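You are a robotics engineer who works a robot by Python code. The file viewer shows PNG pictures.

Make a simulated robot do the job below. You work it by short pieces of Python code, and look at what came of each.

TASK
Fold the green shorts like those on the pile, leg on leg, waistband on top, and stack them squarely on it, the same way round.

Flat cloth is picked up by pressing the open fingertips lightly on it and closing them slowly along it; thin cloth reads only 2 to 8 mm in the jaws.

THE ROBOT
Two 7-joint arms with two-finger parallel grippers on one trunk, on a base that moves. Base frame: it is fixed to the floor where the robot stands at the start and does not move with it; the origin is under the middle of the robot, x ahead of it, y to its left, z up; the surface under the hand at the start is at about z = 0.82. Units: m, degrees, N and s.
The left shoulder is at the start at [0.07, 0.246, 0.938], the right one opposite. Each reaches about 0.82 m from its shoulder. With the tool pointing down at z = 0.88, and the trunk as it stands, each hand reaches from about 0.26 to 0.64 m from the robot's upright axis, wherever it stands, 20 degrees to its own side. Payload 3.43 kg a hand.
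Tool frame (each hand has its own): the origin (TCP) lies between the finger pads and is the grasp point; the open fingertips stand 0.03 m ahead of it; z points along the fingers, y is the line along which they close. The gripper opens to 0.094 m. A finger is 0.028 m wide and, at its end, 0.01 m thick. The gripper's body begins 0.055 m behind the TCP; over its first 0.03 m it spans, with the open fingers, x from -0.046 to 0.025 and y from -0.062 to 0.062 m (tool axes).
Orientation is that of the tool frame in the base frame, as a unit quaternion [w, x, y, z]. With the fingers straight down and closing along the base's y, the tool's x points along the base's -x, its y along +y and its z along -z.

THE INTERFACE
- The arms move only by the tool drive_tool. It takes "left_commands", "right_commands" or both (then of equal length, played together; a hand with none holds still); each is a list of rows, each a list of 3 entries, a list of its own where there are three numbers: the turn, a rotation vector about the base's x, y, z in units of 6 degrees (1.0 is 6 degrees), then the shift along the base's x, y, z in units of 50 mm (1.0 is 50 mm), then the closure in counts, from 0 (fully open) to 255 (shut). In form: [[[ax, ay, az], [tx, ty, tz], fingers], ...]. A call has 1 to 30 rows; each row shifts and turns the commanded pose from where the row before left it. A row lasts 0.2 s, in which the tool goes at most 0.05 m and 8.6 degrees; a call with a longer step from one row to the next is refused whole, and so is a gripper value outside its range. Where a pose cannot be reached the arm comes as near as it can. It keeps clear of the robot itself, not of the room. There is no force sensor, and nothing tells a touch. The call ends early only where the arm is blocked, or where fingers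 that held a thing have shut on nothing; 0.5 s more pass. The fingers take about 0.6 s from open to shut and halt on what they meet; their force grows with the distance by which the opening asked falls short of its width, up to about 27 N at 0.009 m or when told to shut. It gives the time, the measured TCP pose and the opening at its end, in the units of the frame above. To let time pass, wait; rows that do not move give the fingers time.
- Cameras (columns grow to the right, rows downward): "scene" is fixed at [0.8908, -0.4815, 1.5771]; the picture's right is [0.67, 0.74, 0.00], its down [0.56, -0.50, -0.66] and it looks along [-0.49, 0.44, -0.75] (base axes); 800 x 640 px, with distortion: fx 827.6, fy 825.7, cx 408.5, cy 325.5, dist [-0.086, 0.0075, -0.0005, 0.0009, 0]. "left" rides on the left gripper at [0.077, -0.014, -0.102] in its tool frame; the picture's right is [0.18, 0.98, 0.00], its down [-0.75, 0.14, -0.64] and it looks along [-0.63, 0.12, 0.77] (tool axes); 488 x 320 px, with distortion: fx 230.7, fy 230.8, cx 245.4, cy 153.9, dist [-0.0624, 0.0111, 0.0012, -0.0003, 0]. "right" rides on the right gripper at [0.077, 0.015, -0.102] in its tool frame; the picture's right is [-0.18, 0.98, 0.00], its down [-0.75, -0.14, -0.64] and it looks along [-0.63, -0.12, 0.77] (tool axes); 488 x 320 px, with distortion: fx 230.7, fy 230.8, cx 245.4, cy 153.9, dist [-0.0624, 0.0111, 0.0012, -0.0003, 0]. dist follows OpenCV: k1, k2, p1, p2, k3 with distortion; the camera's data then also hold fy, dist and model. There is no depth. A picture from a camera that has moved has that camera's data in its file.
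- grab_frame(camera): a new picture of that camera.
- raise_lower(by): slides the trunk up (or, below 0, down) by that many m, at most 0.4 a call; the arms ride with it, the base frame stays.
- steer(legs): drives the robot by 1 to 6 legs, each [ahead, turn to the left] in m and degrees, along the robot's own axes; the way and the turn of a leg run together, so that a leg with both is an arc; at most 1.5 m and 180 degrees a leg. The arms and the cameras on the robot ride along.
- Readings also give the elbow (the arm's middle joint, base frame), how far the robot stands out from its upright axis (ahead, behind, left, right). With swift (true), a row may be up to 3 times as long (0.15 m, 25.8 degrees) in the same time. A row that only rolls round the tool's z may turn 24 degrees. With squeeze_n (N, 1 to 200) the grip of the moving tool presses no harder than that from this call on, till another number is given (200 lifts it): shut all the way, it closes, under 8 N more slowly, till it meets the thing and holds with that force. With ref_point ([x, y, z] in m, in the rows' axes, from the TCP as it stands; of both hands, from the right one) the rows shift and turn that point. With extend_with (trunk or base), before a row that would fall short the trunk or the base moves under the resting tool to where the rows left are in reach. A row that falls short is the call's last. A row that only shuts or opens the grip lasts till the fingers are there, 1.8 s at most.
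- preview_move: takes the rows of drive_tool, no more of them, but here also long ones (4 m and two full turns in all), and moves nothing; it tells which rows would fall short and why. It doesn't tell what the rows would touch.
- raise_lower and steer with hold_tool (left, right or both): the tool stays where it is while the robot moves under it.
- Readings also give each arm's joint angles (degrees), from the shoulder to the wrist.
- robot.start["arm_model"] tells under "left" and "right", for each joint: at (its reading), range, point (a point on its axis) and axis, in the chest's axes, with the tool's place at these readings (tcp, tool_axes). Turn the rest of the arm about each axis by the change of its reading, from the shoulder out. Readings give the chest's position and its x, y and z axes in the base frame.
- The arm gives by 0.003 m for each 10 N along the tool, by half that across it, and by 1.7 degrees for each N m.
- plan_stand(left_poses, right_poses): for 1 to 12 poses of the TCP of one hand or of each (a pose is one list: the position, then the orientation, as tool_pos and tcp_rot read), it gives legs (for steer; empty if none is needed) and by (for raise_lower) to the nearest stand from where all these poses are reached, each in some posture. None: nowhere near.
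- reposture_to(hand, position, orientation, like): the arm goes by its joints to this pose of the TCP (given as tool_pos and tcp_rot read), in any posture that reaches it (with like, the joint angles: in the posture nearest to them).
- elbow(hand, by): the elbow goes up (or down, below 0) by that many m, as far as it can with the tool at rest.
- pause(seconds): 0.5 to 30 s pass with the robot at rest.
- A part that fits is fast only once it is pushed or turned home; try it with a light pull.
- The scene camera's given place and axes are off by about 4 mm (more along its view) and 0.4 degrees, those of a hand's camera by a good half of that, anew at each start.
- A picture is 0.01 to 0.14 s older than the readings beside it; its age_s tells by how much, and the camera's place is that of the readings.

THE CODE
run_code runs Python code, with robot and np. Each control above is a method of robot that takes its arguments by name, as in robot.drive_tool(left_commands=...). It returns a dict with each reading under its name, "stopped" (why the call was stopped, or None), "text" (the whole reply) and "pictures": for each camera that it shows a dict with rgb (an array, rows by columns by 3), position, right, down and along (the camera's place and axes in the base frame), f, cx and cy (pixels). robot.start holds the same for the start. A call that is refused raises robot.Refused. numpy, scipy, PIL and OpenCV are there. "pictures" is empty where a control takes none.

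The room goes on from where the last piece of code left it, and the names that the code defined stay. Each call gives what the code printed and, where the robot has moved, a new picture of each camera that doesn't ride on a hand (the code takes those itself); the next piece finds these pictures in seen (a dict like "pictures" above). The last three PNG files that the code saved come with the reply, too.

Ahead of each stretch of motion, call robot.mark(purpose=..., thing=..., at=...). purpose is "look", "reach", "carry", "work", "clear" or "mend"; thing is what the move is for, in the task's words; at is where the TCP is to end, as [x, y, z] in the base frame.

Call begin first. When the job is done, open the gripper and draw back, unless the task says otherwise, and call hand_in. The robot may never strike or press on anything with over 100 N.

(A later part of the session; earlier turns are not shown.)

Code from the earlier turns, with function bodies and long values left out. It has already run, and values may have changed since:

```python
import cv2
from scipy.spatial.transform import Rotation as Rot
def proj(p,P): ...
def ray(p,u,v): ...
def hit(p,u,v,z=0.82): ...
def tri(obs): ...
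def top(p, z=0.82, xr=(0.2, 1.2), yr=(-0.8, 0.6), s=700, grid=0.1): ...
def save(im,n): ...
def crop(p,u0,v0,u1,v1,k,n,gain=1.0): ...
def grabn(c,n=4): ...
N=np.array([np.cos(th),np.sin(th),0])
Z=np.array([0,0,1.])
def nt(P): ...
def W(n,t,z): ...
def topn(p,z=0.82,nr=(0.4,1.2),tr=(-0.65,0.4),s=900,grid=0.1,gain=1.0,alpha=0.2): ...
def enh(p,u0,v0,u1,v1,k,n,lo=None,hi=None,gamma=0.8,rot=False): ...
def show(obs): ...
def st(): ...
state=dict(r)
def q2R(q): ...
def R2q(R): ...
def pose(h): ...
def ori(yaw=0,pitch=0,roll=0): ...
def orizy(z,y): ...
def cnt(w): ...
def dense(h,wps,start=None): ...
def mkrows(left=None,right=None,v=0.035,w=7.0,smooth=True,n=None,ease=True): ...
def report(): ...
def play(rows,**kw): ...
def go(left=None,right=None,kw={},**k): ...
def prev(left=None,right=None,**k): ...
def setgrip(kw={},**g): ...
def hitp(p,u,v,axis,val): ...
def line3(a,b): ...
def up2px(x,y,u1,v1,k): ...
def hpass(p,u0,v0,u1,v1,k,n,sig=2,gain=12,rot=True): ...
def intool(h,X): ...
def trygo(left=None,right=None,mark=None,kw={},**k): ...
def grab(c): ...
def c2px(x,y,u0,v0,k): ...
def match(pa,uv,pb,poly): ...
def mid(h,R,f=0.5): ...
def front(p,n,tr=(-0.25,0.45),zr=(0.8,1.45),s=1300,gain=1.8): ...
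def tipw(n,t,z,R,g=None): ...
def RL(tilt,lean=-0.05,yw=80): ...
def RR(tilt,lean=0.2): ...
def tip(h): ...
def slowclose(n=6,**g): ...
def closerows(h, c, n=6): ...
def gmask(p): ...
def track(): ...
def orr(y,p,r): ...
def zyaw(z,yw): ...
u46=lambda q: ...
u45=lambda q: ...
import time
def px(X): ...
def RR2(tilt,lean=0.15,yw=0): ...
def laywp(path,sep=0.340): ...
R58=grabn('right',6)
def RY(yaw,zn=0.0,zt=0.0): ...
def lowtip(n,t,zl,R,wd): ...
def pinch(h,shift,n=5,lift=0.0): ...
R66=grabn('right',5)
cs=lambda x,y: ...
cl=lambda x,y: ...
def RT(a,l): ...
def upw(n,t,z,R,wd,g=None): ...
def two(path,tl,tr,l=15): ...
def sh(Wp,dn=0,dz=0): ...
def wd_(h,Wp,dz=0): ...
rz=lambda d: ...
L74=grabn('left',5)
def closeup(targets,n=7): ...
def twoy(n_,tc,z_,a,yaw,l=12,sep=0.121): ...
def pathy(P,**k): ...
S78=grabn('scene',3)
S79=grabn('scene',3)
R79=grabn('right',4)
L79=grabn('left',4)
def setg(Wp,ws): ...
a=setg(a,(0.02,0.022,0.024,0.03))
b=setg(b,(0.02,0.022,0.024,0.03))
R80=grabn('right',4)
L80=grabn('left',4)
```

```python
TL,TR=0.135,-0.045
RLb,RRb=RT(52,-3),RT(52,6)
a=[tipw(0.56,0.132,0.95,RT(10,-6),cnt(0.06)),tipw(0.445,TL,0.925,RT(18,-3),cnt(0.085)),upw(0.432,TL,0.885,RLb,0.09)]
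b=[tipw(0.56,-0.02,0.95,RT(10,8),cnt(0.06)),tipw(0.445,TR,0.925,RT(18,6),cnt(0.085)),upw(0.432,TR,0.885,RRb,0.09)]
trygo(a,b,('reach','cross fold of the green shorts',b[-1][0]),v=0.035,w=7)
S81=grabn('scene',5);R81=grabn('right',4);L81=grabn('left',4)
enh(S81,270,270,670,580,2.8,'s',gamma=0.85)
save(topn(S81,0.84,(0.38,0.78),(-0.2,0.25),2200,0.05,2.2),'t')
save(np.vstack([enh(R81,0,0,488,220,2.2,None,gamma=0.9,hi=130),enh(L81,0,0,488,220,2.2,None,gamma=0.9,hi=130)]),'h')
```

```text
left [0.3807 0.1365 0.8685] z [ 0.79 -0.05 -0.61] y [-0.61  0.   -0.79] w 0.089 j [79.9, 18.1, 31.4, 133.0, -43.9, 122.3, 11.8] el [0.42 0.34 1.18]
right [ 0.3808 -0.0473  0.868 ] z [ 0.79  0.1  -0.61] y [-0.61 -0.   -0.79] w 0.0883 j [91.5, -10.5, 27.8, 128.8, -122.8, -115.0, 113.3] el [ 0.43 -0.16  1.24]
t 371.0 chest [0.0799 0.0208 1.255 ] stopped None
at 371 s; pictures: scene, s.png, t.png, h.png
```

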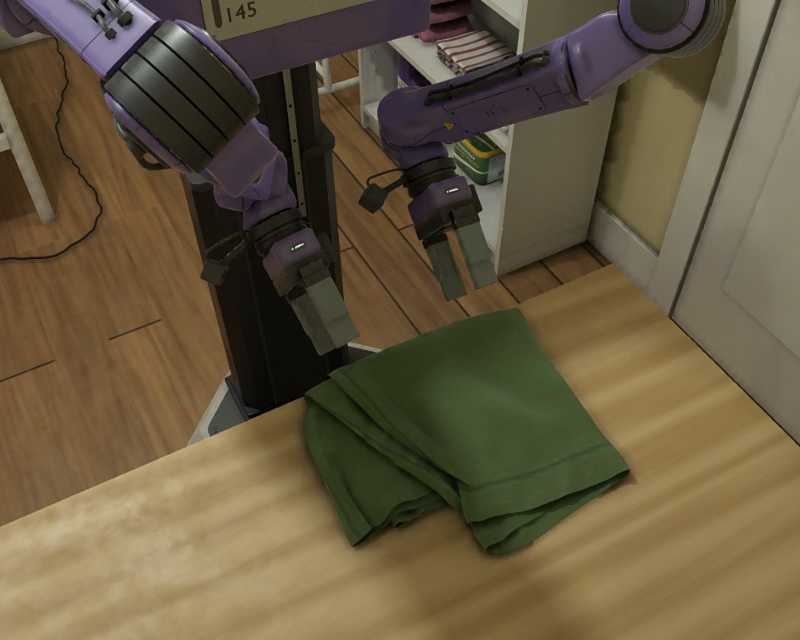

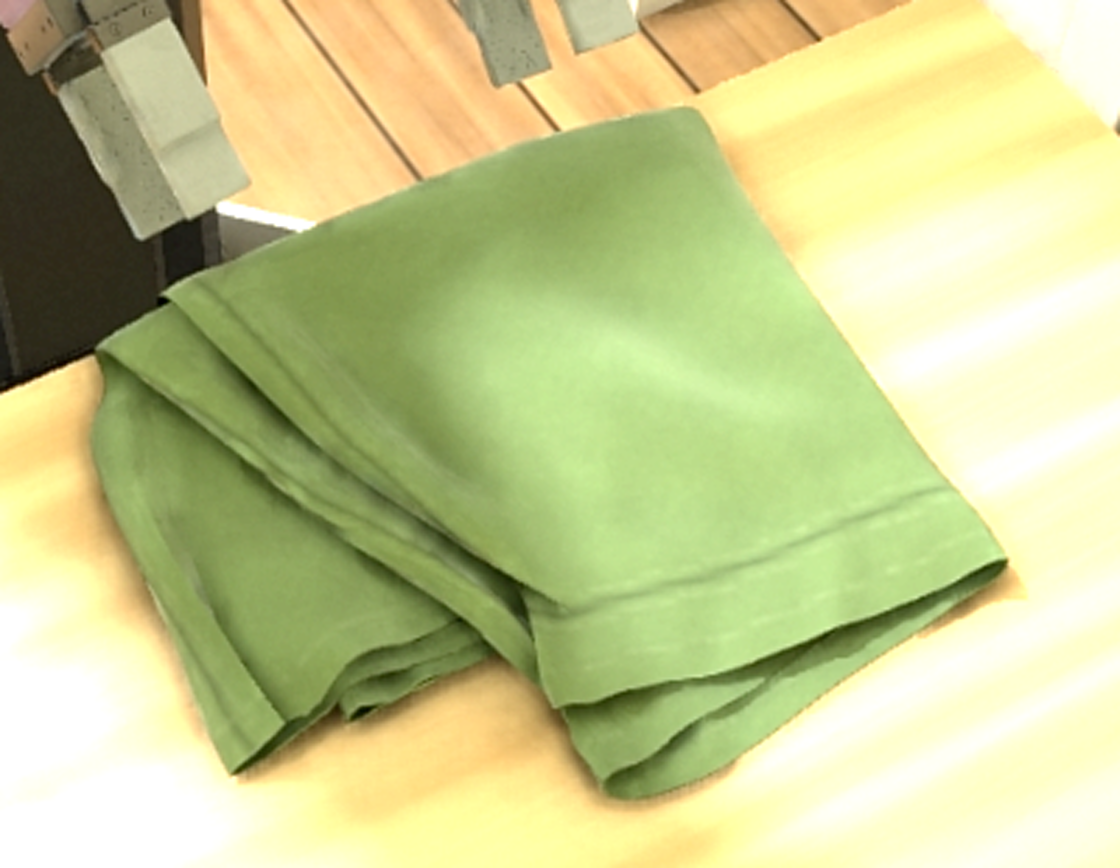

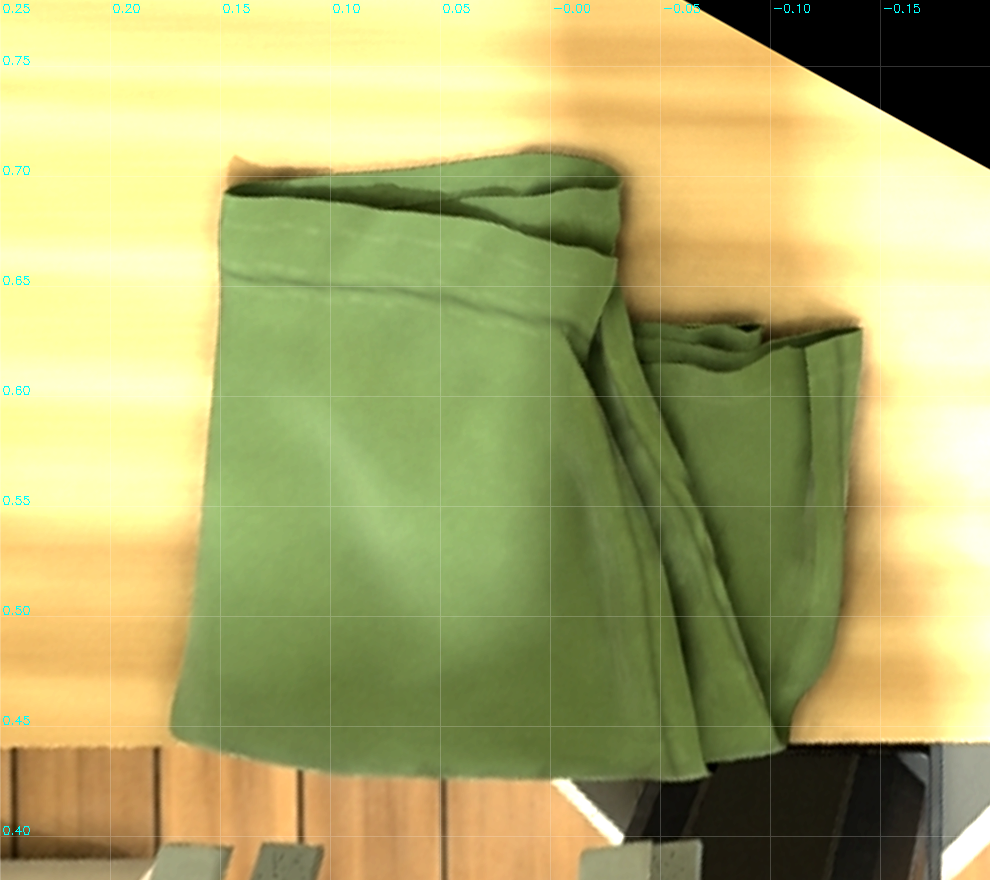

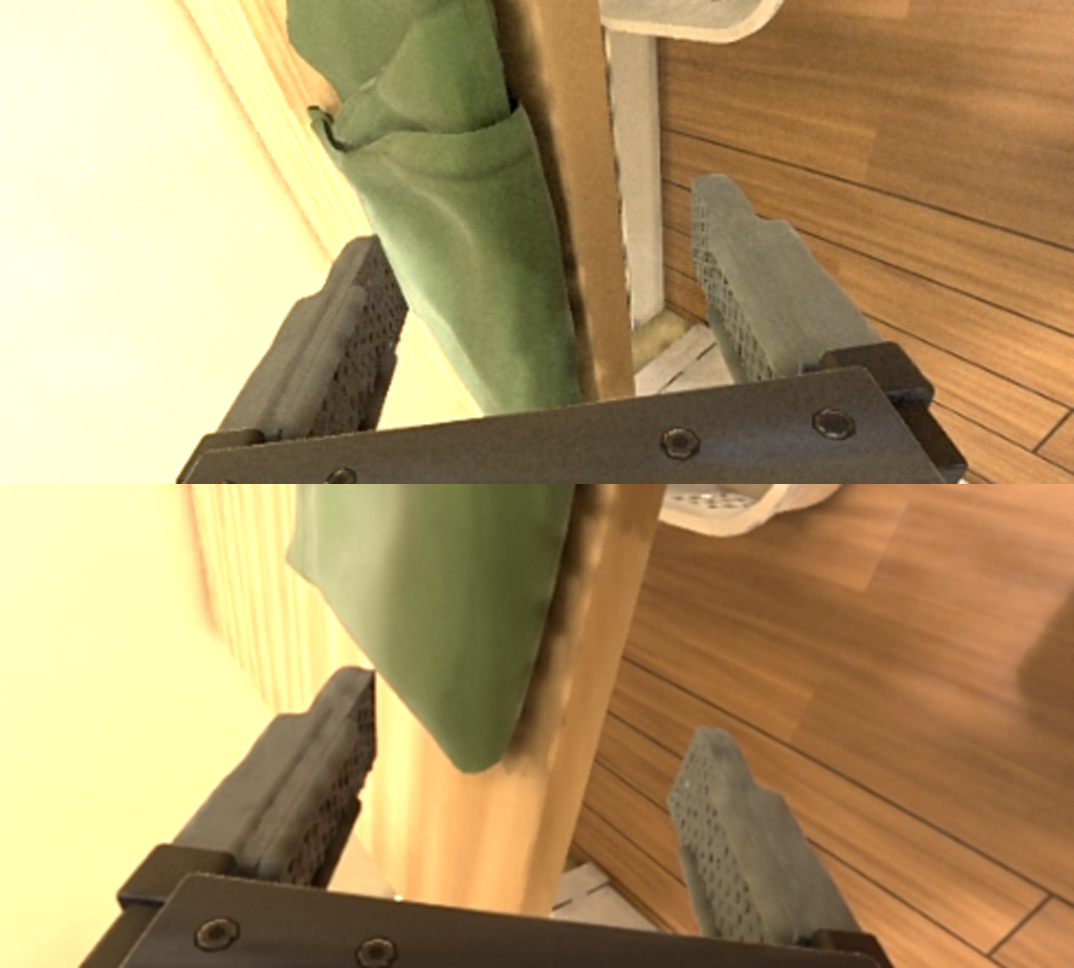

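```python
print('slab',nt(hitp(L81,*c2px(612,600-484,0,0,2.2),N,0.427)),nt(hitp(L81,*c2px(640,600-484,0,0,2.2),N,0.427)),nt(hit(L81,*c2px(565,760-484,0,0,2.2),0.82)),nt(hitp(L81,*c2px(594,760-484,0,0,2.2),N,0.427)))
LW2=[upw(0.468,TL,0.872,RLb,0.09),upw(0.478,TL,0.848,RLb,0.09),upw(0.484,TL,0.8335,RLb,0.09),upw(0.479,TL,0.8325,RLb,0.09),upw(0.435,TL,0.8325,RLb,0.09)]
RW2=[upw(0.466,TR,0.872,RRb,0.09),upw(0.474,TR,0.848,RRb,0.09),upw(0.478,TR,0.834,RRb,0.09),upw(0.473,TR,0.833,RRb,0.09),upw(0.434,TR,0.833,RRb,0.09)]
ok=trygo(LW2,RW2,('reach','cross fold of the green shorts',RW2[-1][0]),v=0.012,smooth=False)
print(nt(LW2[-1][0]),nt(RW2[-1][0]))
S82=grabn('scene',3);R82=grabn('right',5);L82=grabn('left',5)
enh(S82,250,220,650,560,2.8,'s',gamma=0.85)
save(np.vstack([enh(R82,0,0,488,220,2.2,None,gamma=0.9,hi=130),enh(L82,0,0,488,220,2.2,None,gamma=0.9,hi=130)]),'h')
```

```text
slab [0.427  0.1018 0.8075] [0.427  0.1017 0.793 ] [0.419  0.1576 0.82  ] [0.427  0.1679 0.7935]
left [0.3848 0.1366 0.8156] z [ 0.79 -0.05 -0.61] y [-0.61  0.   -0.79] w 0.0892 j [72.2, 17.7, 30.9, 122.6, -45.0, 116.5, 15.5] el [0.41 0.34 1.14]
right [ 0.3832 -0.0485  0.816 ] z [ 0.78  0.1  -0.61] y [-0.62  0.   -0.79] w 0.0886 j [81.6, -8.2, 24.4, 119.2, -130.4, -112.7, 109.8] el [ 0.43 -0.17  1.19]
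t 373.9 chest [0.0802 0.0203 1.2545] stopped None
[0.3837 0.1366 0.8155] [ 0.3828 -0.0481  0.8159]
at 374 s; pictures: scene, s.png, h.png
```

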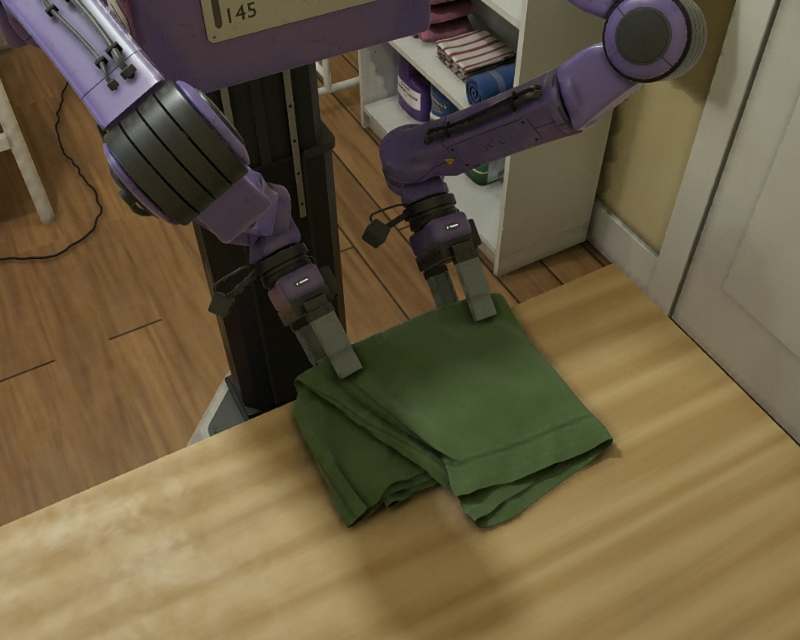

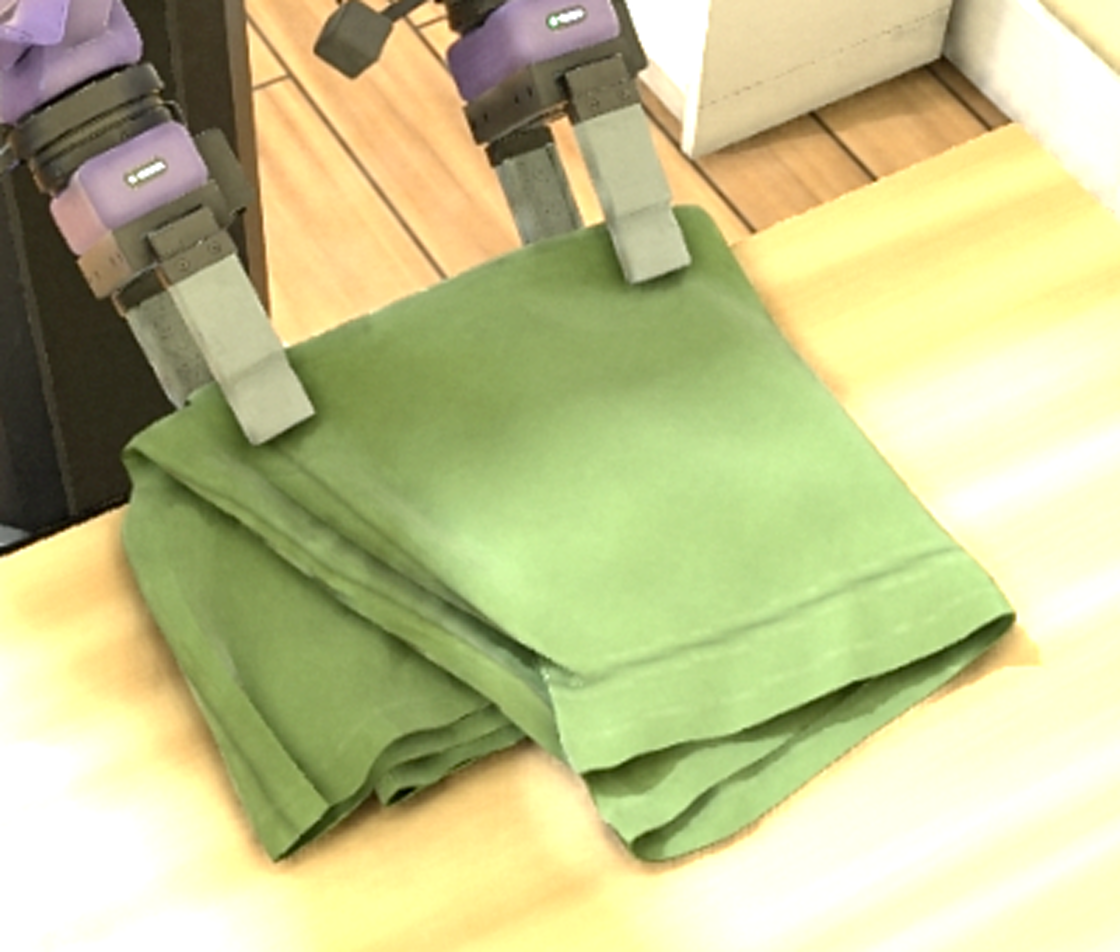

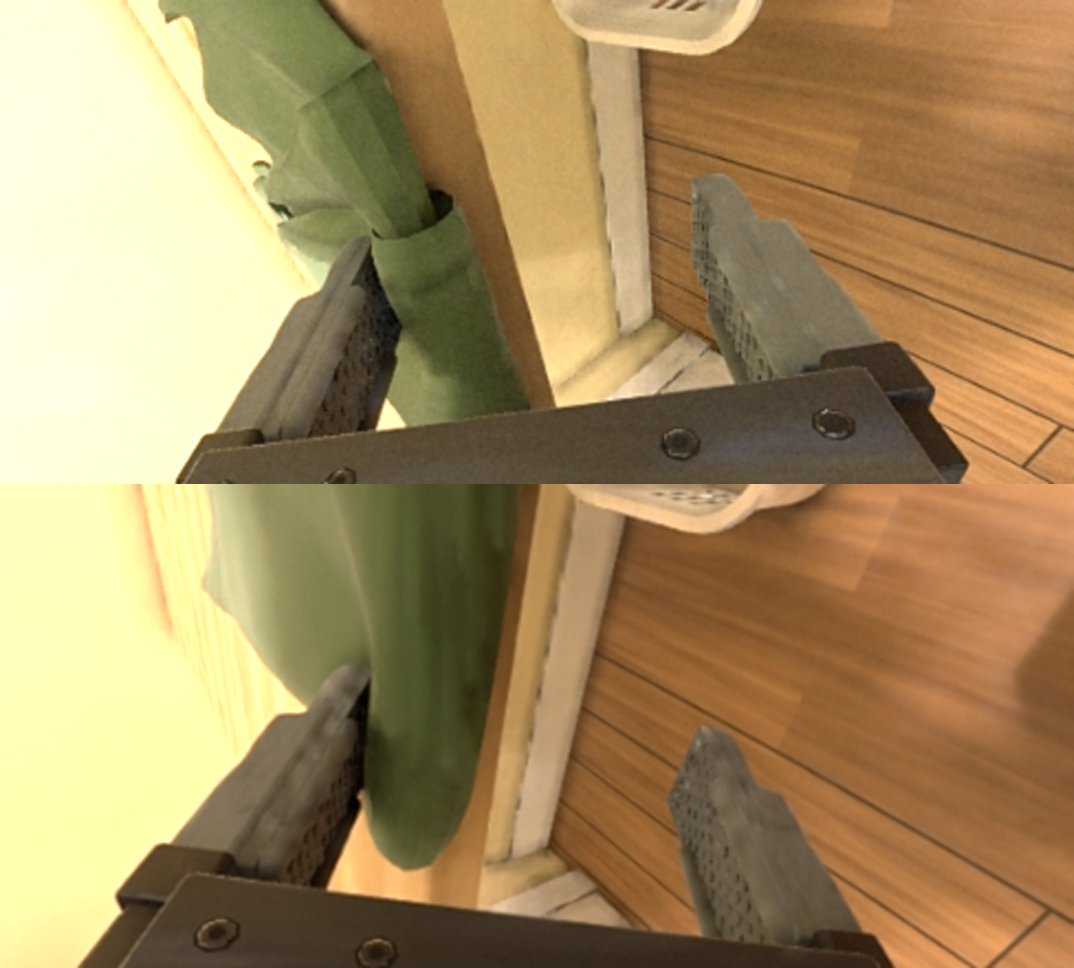

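```python
tg={'left':upw(0.430,TL,0.840,RLb,0.012)[0],'right':upw(0.429,TR,0.840,RRb,0.012)[0]}
robot.mark(purpose='reach',thing='cross fold of the green shorts',at=[float(x) for x in tg['right']])
play(closeup(tg))
S83=grabn('scene',4);R83=grabn('right',5);L83=grabn('left',5)
save(topn(S83,0.836,(0.36,0.74),(-0.2,0.25),2200,0.05,2.2),'t')
save(np.vstack([enh(R83,0,0,488,220,2.2,None,gamma=0.9,hi=130),enh(L83,0,0,488,220,2.2,None,gamma=0.9,hi=130)]),'h');print(nt(tip('left')),nt(tip('right')))
# where the basket under the table stands
print('basket',show([(L81,*c2px(725,535-484,0,0,2.2)),(R81,*c2px(720,42,0,0,2.2))]), show([(L82,*c2px(705,532-484,0,0,2.2)),(R82,*c2px(700,53,0,0,2.2))]))
for z_ in (0.2,0.3,0.4): print(z_,nt(hit(L74,*c2px(690,637-484,0,0,2.2),z_)))
print('floor',nt(hit(L74,*c2px(795,580-484,0,0,2.2),0.0)),nt(hit(L74,*c2px(828,486-484,0,0,2.2),0.0)),'base',nt(hit(L74,*c2px(1036,745-484,0,0,2.2),0.15)))
```

```text
left [0.4017 0.1366 0.8533] z [ 0.79 -0.05 -0.62] y [-0.62  0.   -0.79] w 0.0093 j [79.0, 20.8, 32.6, 129.1, -41.5, 114.9, 13.7] el [0.42 0.35 1.18]
right [ 0.4012 -0.048   0.8542] z [ 0.78  0.1  -0.61] y [-0.62  0.   -0.79] w 0.0113 j [90.0, -6.3, 27.4, 125.4, -129.4, -109.8, 107.1] el [ 0.44 -0.18  1.23]
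t 376.8 chest [0.0799 0.0206 1.2545] stopped None
[0.4253 0.135  0.8348] [ 0.4246 -0.0448  0.8358]
[0.7434 0.1031 0.2836] [array([-3.6, -2.1]), array([4.1, 0.8])]
[0.7482 0.1051 0.2699] [array([-2.6, -1.4]), array([2.9, 0.4])]
basket [ 0.74732231 -0.06936009  0.2835918 ] [ 0.75245068 -0.06849995  0.26987684]
0.2 [0.7818 0.1157 0.2   ]
0.3 [0.7168 0.1069 0.3   ]
0.4 [0.6517 0.0982 0.4   ]
floor [ 0.7412 -0.0019 -0.    ] [ 0.741  -0.1445  0.    ] base [0.3282 0.1229 0.15  ]
at 377 s; pictures: scene, t.png, h.png
```

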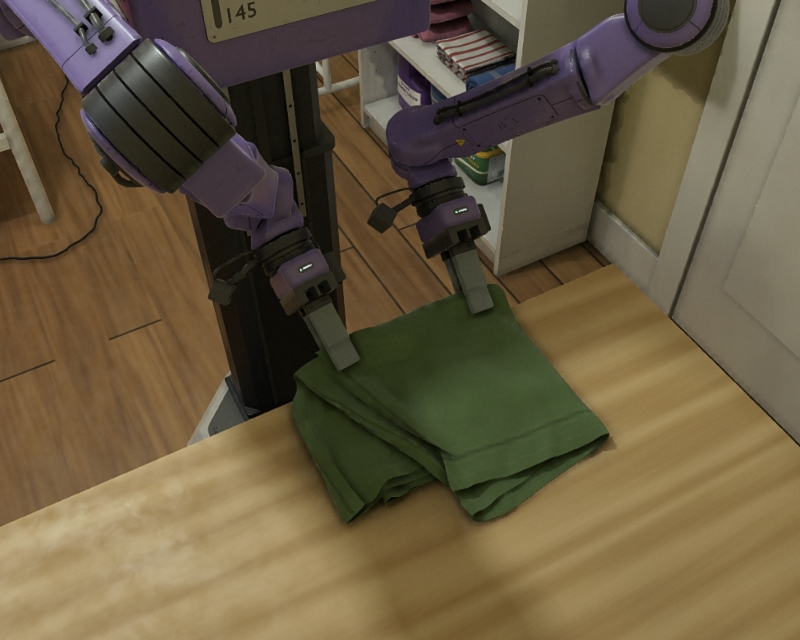

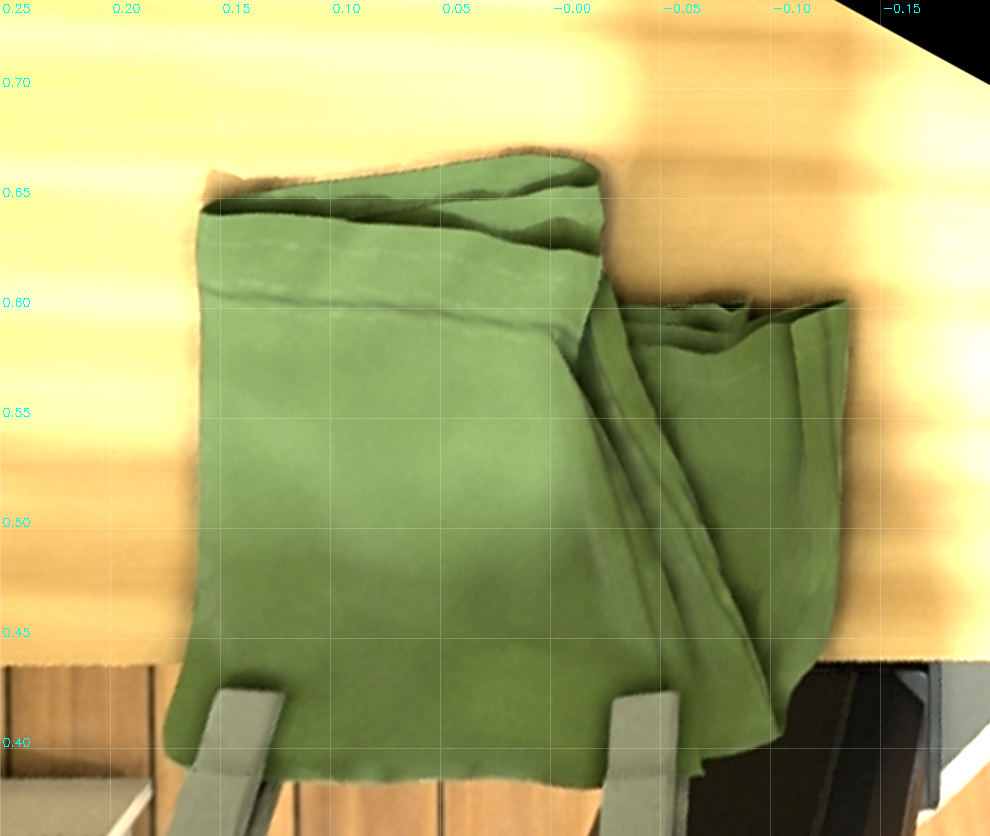

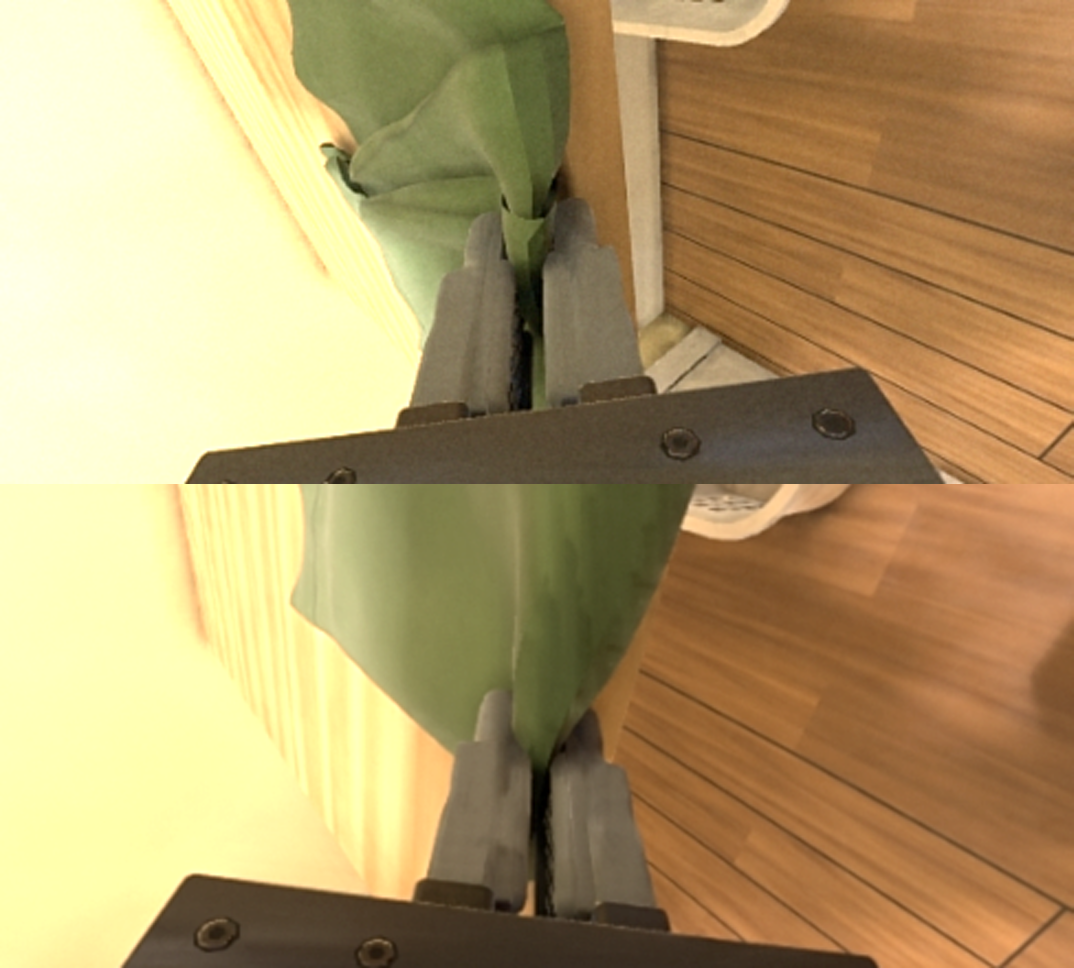

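```python
print('rack',nt(hit(S83,45,220,0.0)),'cable',nt(hit(S83,100,215,0.0)),nt(hit(S83,0,258,0.0)))
names=[k for k in globals() if isinstance(globals()[k],dict) and 'rgb' in globals()[k] and k[0] in 'LR' and 'along' in globals()[k]]
D=W(0.75,-0.75,0.9);good=[]
for k in names:
    p=globals()[k];v=D-p['position']
    if v@p['along']>0.3*np.linalg.norm(v):
        uv=proj(p,D)
        if 0<uv[0]<488 and 0<uv[1]<230: good.append(k)
print(good)
ims=[]
for k in (good[:12]):
    im=np.clip(globals()[k]['rgb']*1.5,0,255).astype(np.uint8)[::-1,::-1].copy();cv2.putText(im,k,(5,20),0,0.7,(255,0,0),2);ims.append(im)
while len(ims)%3: ims.append(ims[0]*0)
save(np.vstack([np.hstack(ims[i:i+3]) for i in range(0,len(ims),3)]),'old')
save(np.hstack([topn(R66,0.843,(0.7,1.08),(-0.53,-0.13),1500,0.05,1.3),topn(R58,0.843,(0.7,1.08),(-0.53,-0.13),1500,0.05,1.3)]),'t')
```

```text
rack [-1.1166 -0.3369  0.    ] cable [-1.0563 -0.187   0.    ] [-1.0176 -0.4862  0.    ]
['R1', 'L16', 'L18', 'L35', 'L36']
at 377 s; pictures: old.png, t.png
```

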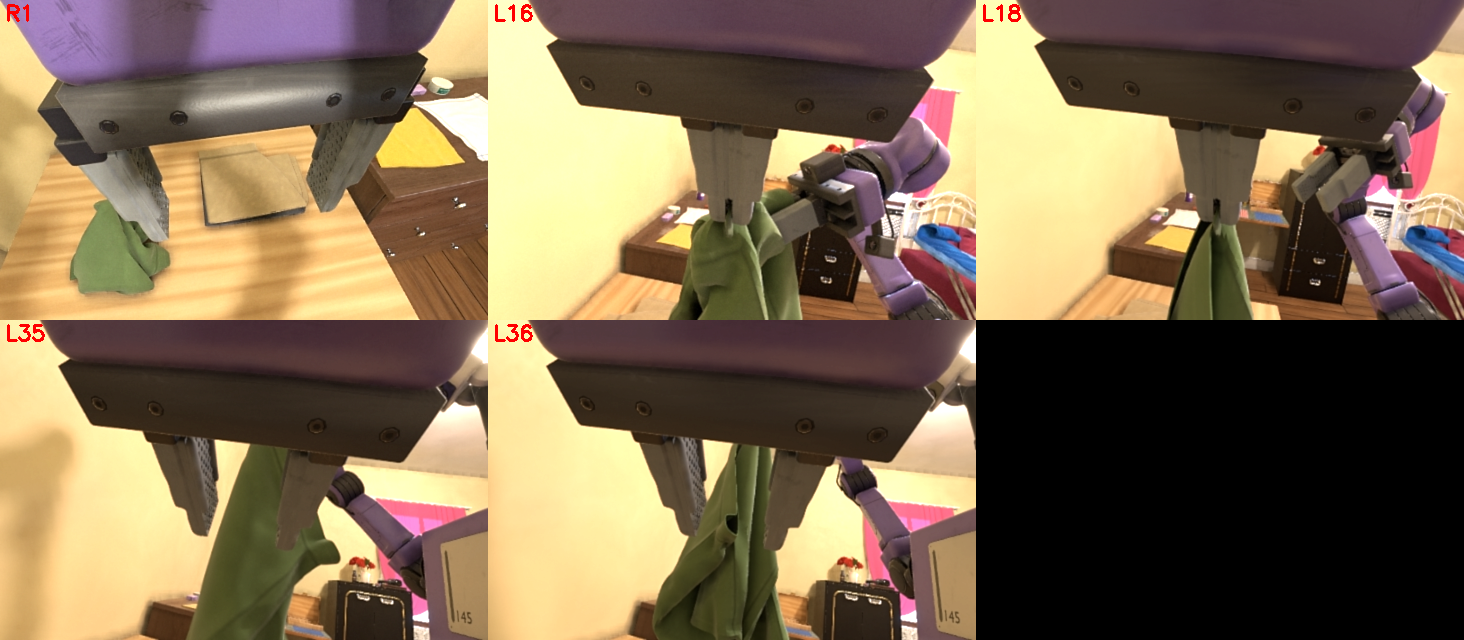

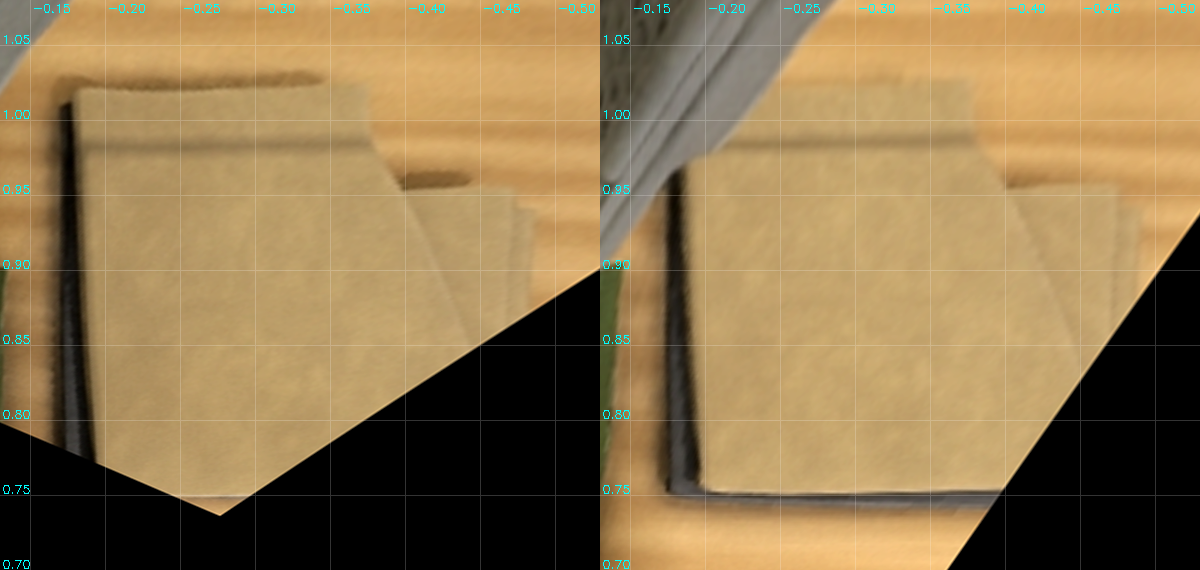

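```python
def corner(p,n_,t_,z_=0.843): return (p,*proj(p,W(n_,t_,z_)))
print('far-right');show([corner(R66,1.024,-0.374),corner(R58,1.026,-0.377)])
print('hem');show([corner(R66,0.956,-0.471),corner(R58,0.957,-0.474)])
def bun(n_,tc,z_,a,yaw=0,sep=0.18):
    Q=Rot.from_rotvec(Z*np.radians(yaw));s,c=np.sin(np.radians(yaw)),np.cos(np.radians(yaw))
    return tipw(n_-s*sep/2,tc+c*sep/2,z_,Q*RT(a,-3),255),tipw(n_+s*sep/2,tc-c*sep/2,z_,Q*RT(a,6),255)
def bpath(P):
    x=[bun(*p) for p in P];return [a for a,b in x],[b for a,b in x]
a,b=bpath([(0.445,0.045,0.885,38),(0.51,0.045,0.98,26),(0.585,0.045,1.065,22),(0.60,0.045,1.135,22)])
ok=trygo(a,b,('carry','folded green shorts',b[-1][0]),v=0.025,w=5)
time.sleep(1.0)
S84=grabn('scene',2);R84=grabn('right',3);L84=grabn('left',3)
save(np.vstack([enh(R84,0,0,488,220,2.2,None,gamma=0.9,hi=130),enh(L84,0,0,488,220,2.2,None,gamma=0.9,hi=130)]),'h')
enh(S84,330,100,750,520,2.5,'s',gamma=0.85);
```

```text
far-right
[ 1.0251 -0.376   0.8426] [array([-0.3,  0.5]), array([ 0.3, -0.3])]
hem
[ 0.9572 -0.4745  0.8416] [array([-0.2,  0.4]), array([ 0.2, -0.3])]
left [0.5889 0.1361 1.1626] z [ 0.38 -0.05 -0.92] y [-0.93 -0.   -0.38] w 0.0086 j [119.2, 42.8, 72.3, 113.5, 64.7, 87.7, -45.5] el [0.36 0.44 1.36]
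right [ 0.5892 -0.0479  1.1618] z [ 0.37  0.11 -0.92] y [-0.93 -0.   -0.37] w 0.0085 j [143.2, 21.9, 46.1, 109.4, -49.9, -56.4, -8.5] el [ 0.33 -0.32  1.46]
t 380.9 chest [0.0803 0.0205 1.255 ] stopped None
at 383 s; pictures: scene, h.png, s.png
```

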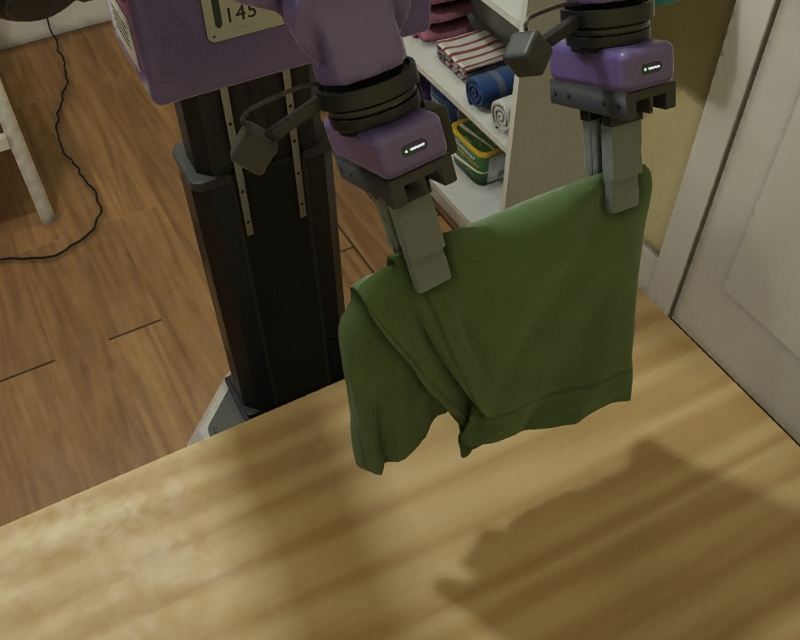

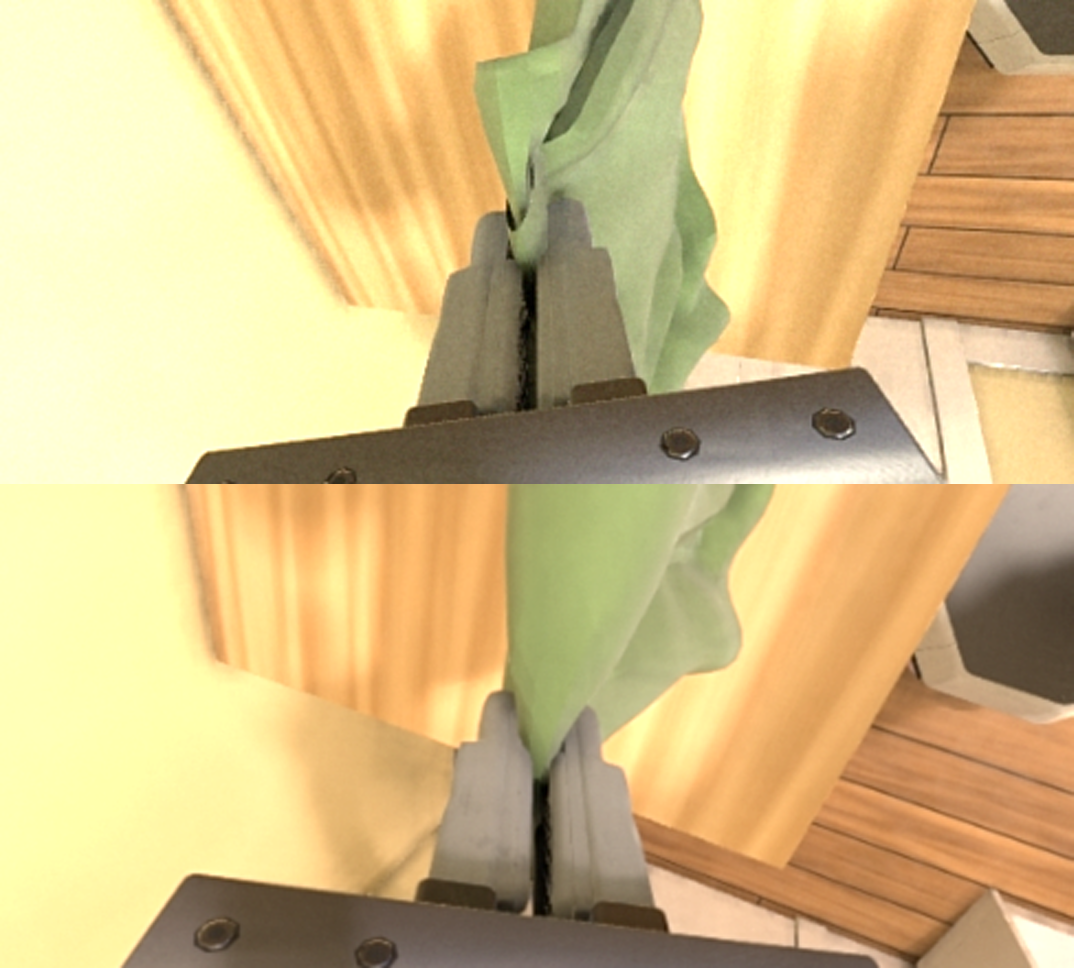

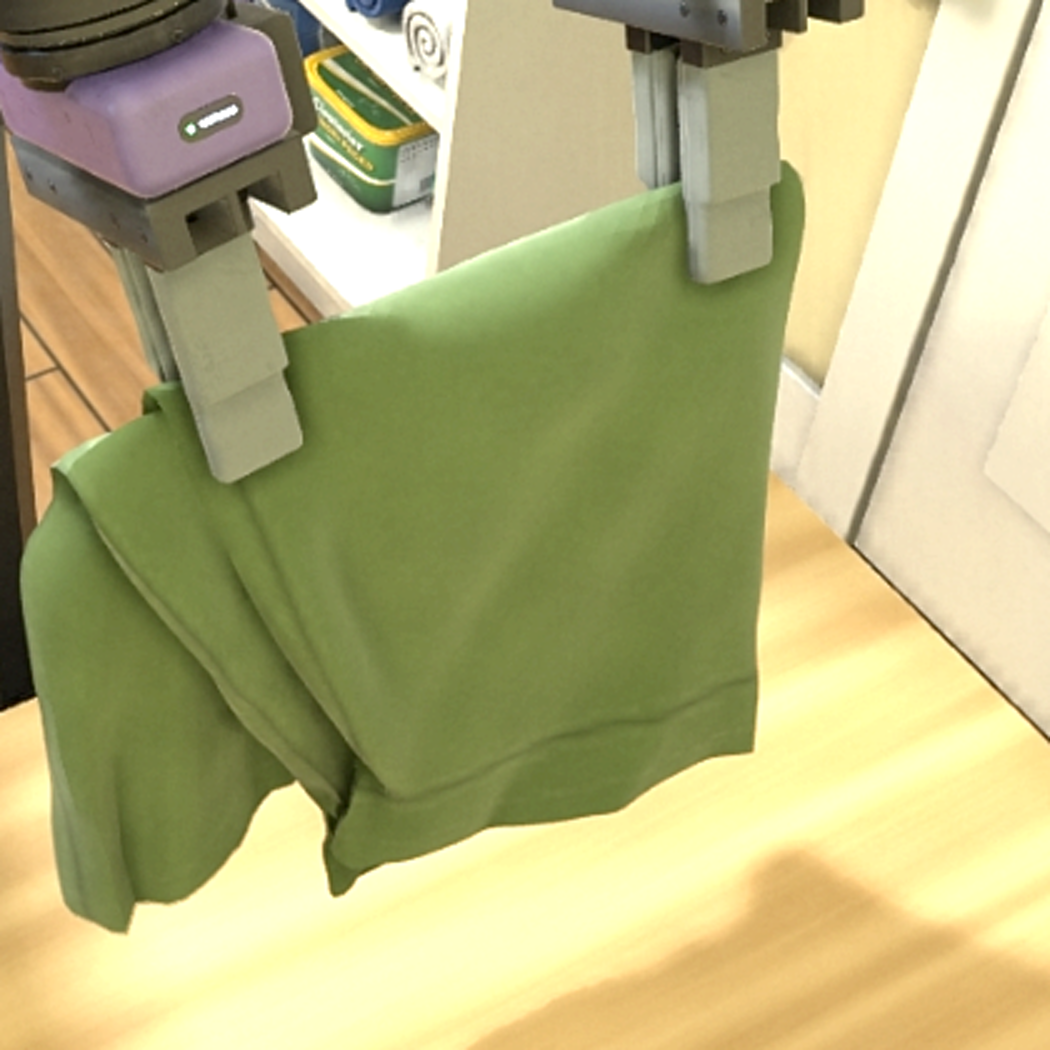

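```python
robot.mark(purpose='carry',thing='folded green shorts',at=[float(x) for x in W(0.77,-0.3,1.16)])
r=robot.steer(legs=[[0.04,-64],[0.245,0],[0.04,64]]);state.update(r);print(r['text'][-220:]);report()
S85=grabn('scene',1);R85=grabn('right',3);L85=grabn('left',3)
save(np.vstack([enh(R85,0,0,488,220,2.2,None,gamma=0.9,hi=150),enh(L85,0,0,488,220,2.2,None,gamma=0.9,hi=150)]),'h');print(nt(tip('left')),nt(tip('right')))
```

```text
0.005]
robot x, y, heading: [0.1888, -0.2904, -13.1]
stands out: [0.54, 0.27, 0.49, 0.41]
chest position: [0.1912, -0.293, 1.255]
chest axes: [[0.9746, -0.2239, -0.0006], [0.2239, 0.9746, 0.0005], [0.0004, -0.0006, 1.0]]
left [ 0.761  -0.1204  1.1621] z [ 0.38 -0.04 -0.93] y [-0.93 -0.01 -0.38] w 0.0081 j [119.2, 42.7, 72.3, 113.2, 65.0, 87.6, -45.7] el [0.53 0.18 1.36]
right [ 0.7626 -0.305   1.1619] z [ 0.37  0.11 -0.92] y [-0.93 -0.01 -0.37] w 0.0083 j [143.3, 21.9, 46.0, 109.4, -49.7, -56.3, -8.5] el [ 0.51 -0.57  1.46]
t 390.2 chest [ 0.2531 -0.2416  1.255 ] stopped None
[ 0.7723 -0.1217  1.1343] [ 0.7737 -0.3017  1.1342]
at 391 s; pictures: scene, h.png
```

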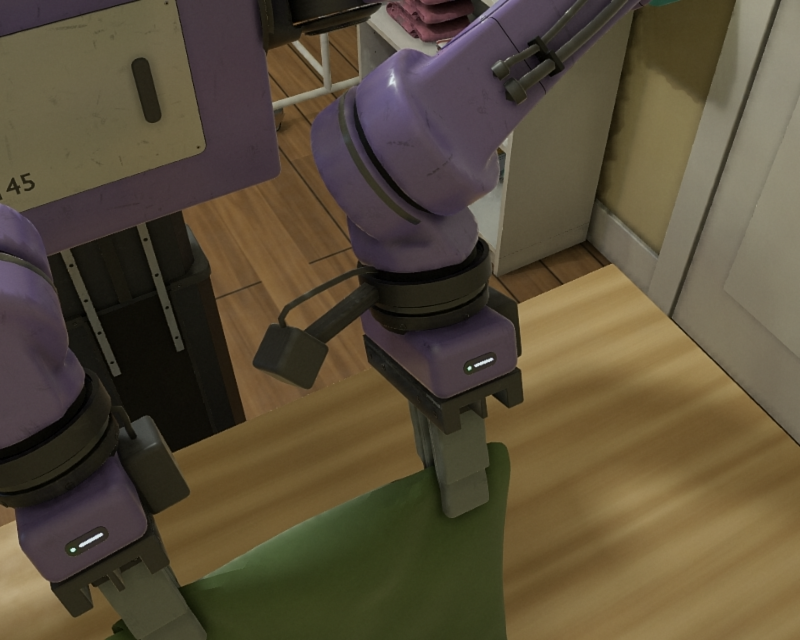

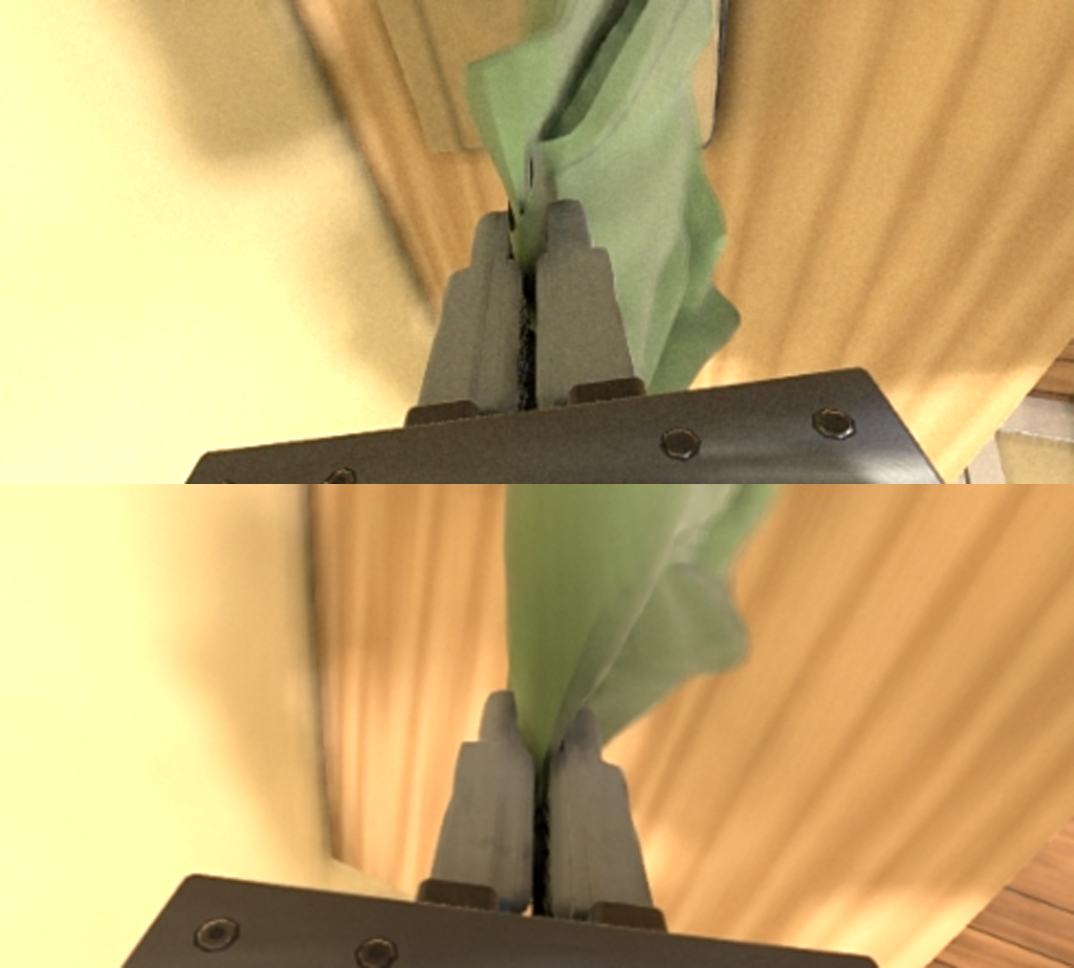

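```python
R86=grabn('right',2);L86=grabn('left',2)
print('pile far-left',nt(hit(R85,*c2px(432,152,0,0,2.2),0.843)),'near-left',nt(hit(R85,*c2px(710,146,0,0,2.2),0.843)))
# the earlier, still pictures (base at the old stand; tips at n=0.60, z=1.135)
print('hem inner');show([(L84,*c2px(738,655-484,0,0,2.2)),(R84,*c2px(728,318,0,0,2.2))])
print('hem 2');show([(L84,*c2px(722,572-484,0,0,2.2)),(R84,*c2px(716,228,0,0,2.2))])
for nm,(x,y) in dict(wl=(753,750),wr=(338,895),hemout=(128,932),hemmid=(290,785)).items():
    print(nm,[np.round(nt(hit(S84,*c2px(x,y,330,100,2.5),z)),3).tolist() for z in (0.89,0.91,0.93,0.96)])
save(np.vstack([enh(R86,0,0,488,220,2.2,None,gamma=0.9,hi=150),enh(L86,0,0,488,220,2.2,None,gamma=0.9,hi=150)]),'h')
```

```text
pile far-left [ 1.0247 -0.181   0.843 ] near-left [ 0.7571 -0.1888  0.843 ]
hem inner
[0.5509 0.1335 0.9684] [array([-1.4, -0.7]), array([1.2, 0.3])]
hem 2
[0.573  0.1045 0.9008] [array([1.1, 0.4]), array([-0.9, -0.1])]
wl [[0.647, 0.174, 0.89], [0.656, 0.161, 0.91], [0.666, 0.148, 0.93], [0.68, 0.129, 0.96]]
wr [[0.623, -0.012, 0.89], [0.633, -0.019, 0.91], [0.644, -0.027, 0.93], [0.659, -0.038, 0.96]]
hemout [[0.598, -0.091, 0.89], [0.609, -0.096, 0.91], [0.62, -0.101, 0.93], [0.637, -0.109, 0.96]]
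hemmid [[0.569, -0.002, 0.89], [0.581, -0.01, 0.91], [0.593, -0.017, 0.93], [0.61, -0.029, 0.96]]
at 393 s; pictures: h.png
```

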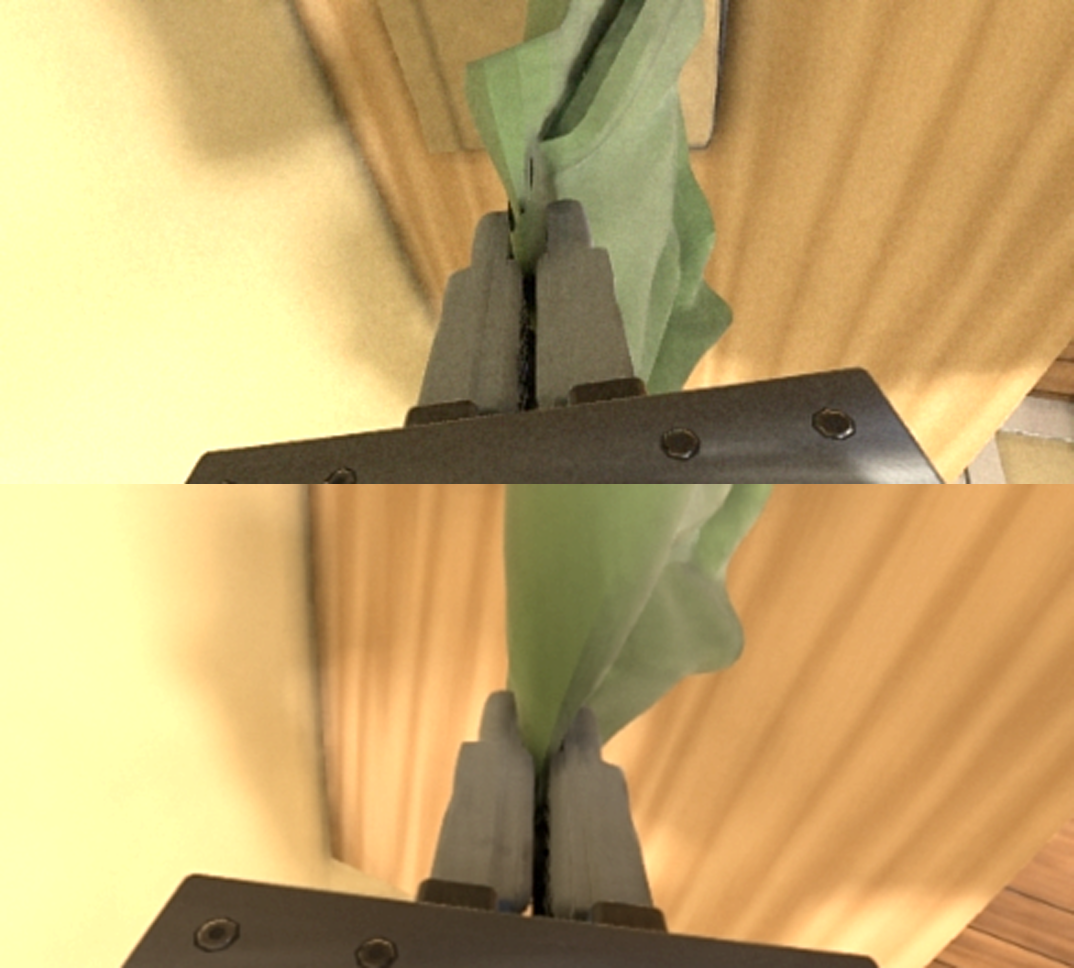

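```python
TC=-0.302
a1,b1=bpath([(0.90,-0.27,1.135,36,1),(1.012,TC+0.004,1.115,48,1.5)])
a2,b2=bpath([(1.015,TC+0.004,1.07,50,1.5),(0.985,TC+0.003,1.015,52,1.5),(0.905,TC+0.002,0.982,56,1.5),(0.84,TC,0.922,60,1.5),(0.787,TC,0.868,62,1.5)])
prev(a1+a2,b1+b2,v=0.04)
ok=trygo(a1,b1,('carry','folded green shorts onto the pile',b2[-1][0]),v=0.025,w=5)
time.sleep(1.0)
R87=grabn('right',2);L87=grabn('left',2)
save(np.vstack([enh(R87,0,0,488,260,2.0,None,gamma=0.9,hi=150),enh(L87,0,0,488,260,2.0,None,gamma=0.9,hi=150)]),'h')
```

```text
17 every row is in reach
left [ 0.9868 -0.2076  1.1348] z [ 0.74 -0.03 -0.67] y [-0.67 -0.02 -0.74] w 0.008 j [101.8, 10.2, 71.4, 62.8, 48.8, 61.6, -39.2] el [0.61 0.03 1.3 ]
right [ 0.9914 -0.3915  1.1347] z [ 0.74  0.12 -0.67] y [-0.67 -0.01 -0.74] w 0.0081 j [121.1, 19.4, 39.2, 74.7, -81.5, -30.2, -22.4] el [ 0.58 -0.56  1.38]
t 396.0 chest [ 0.2527 -0.2408  1.255 ] stopped None
at 397 s; pictures: scene, h.png
```

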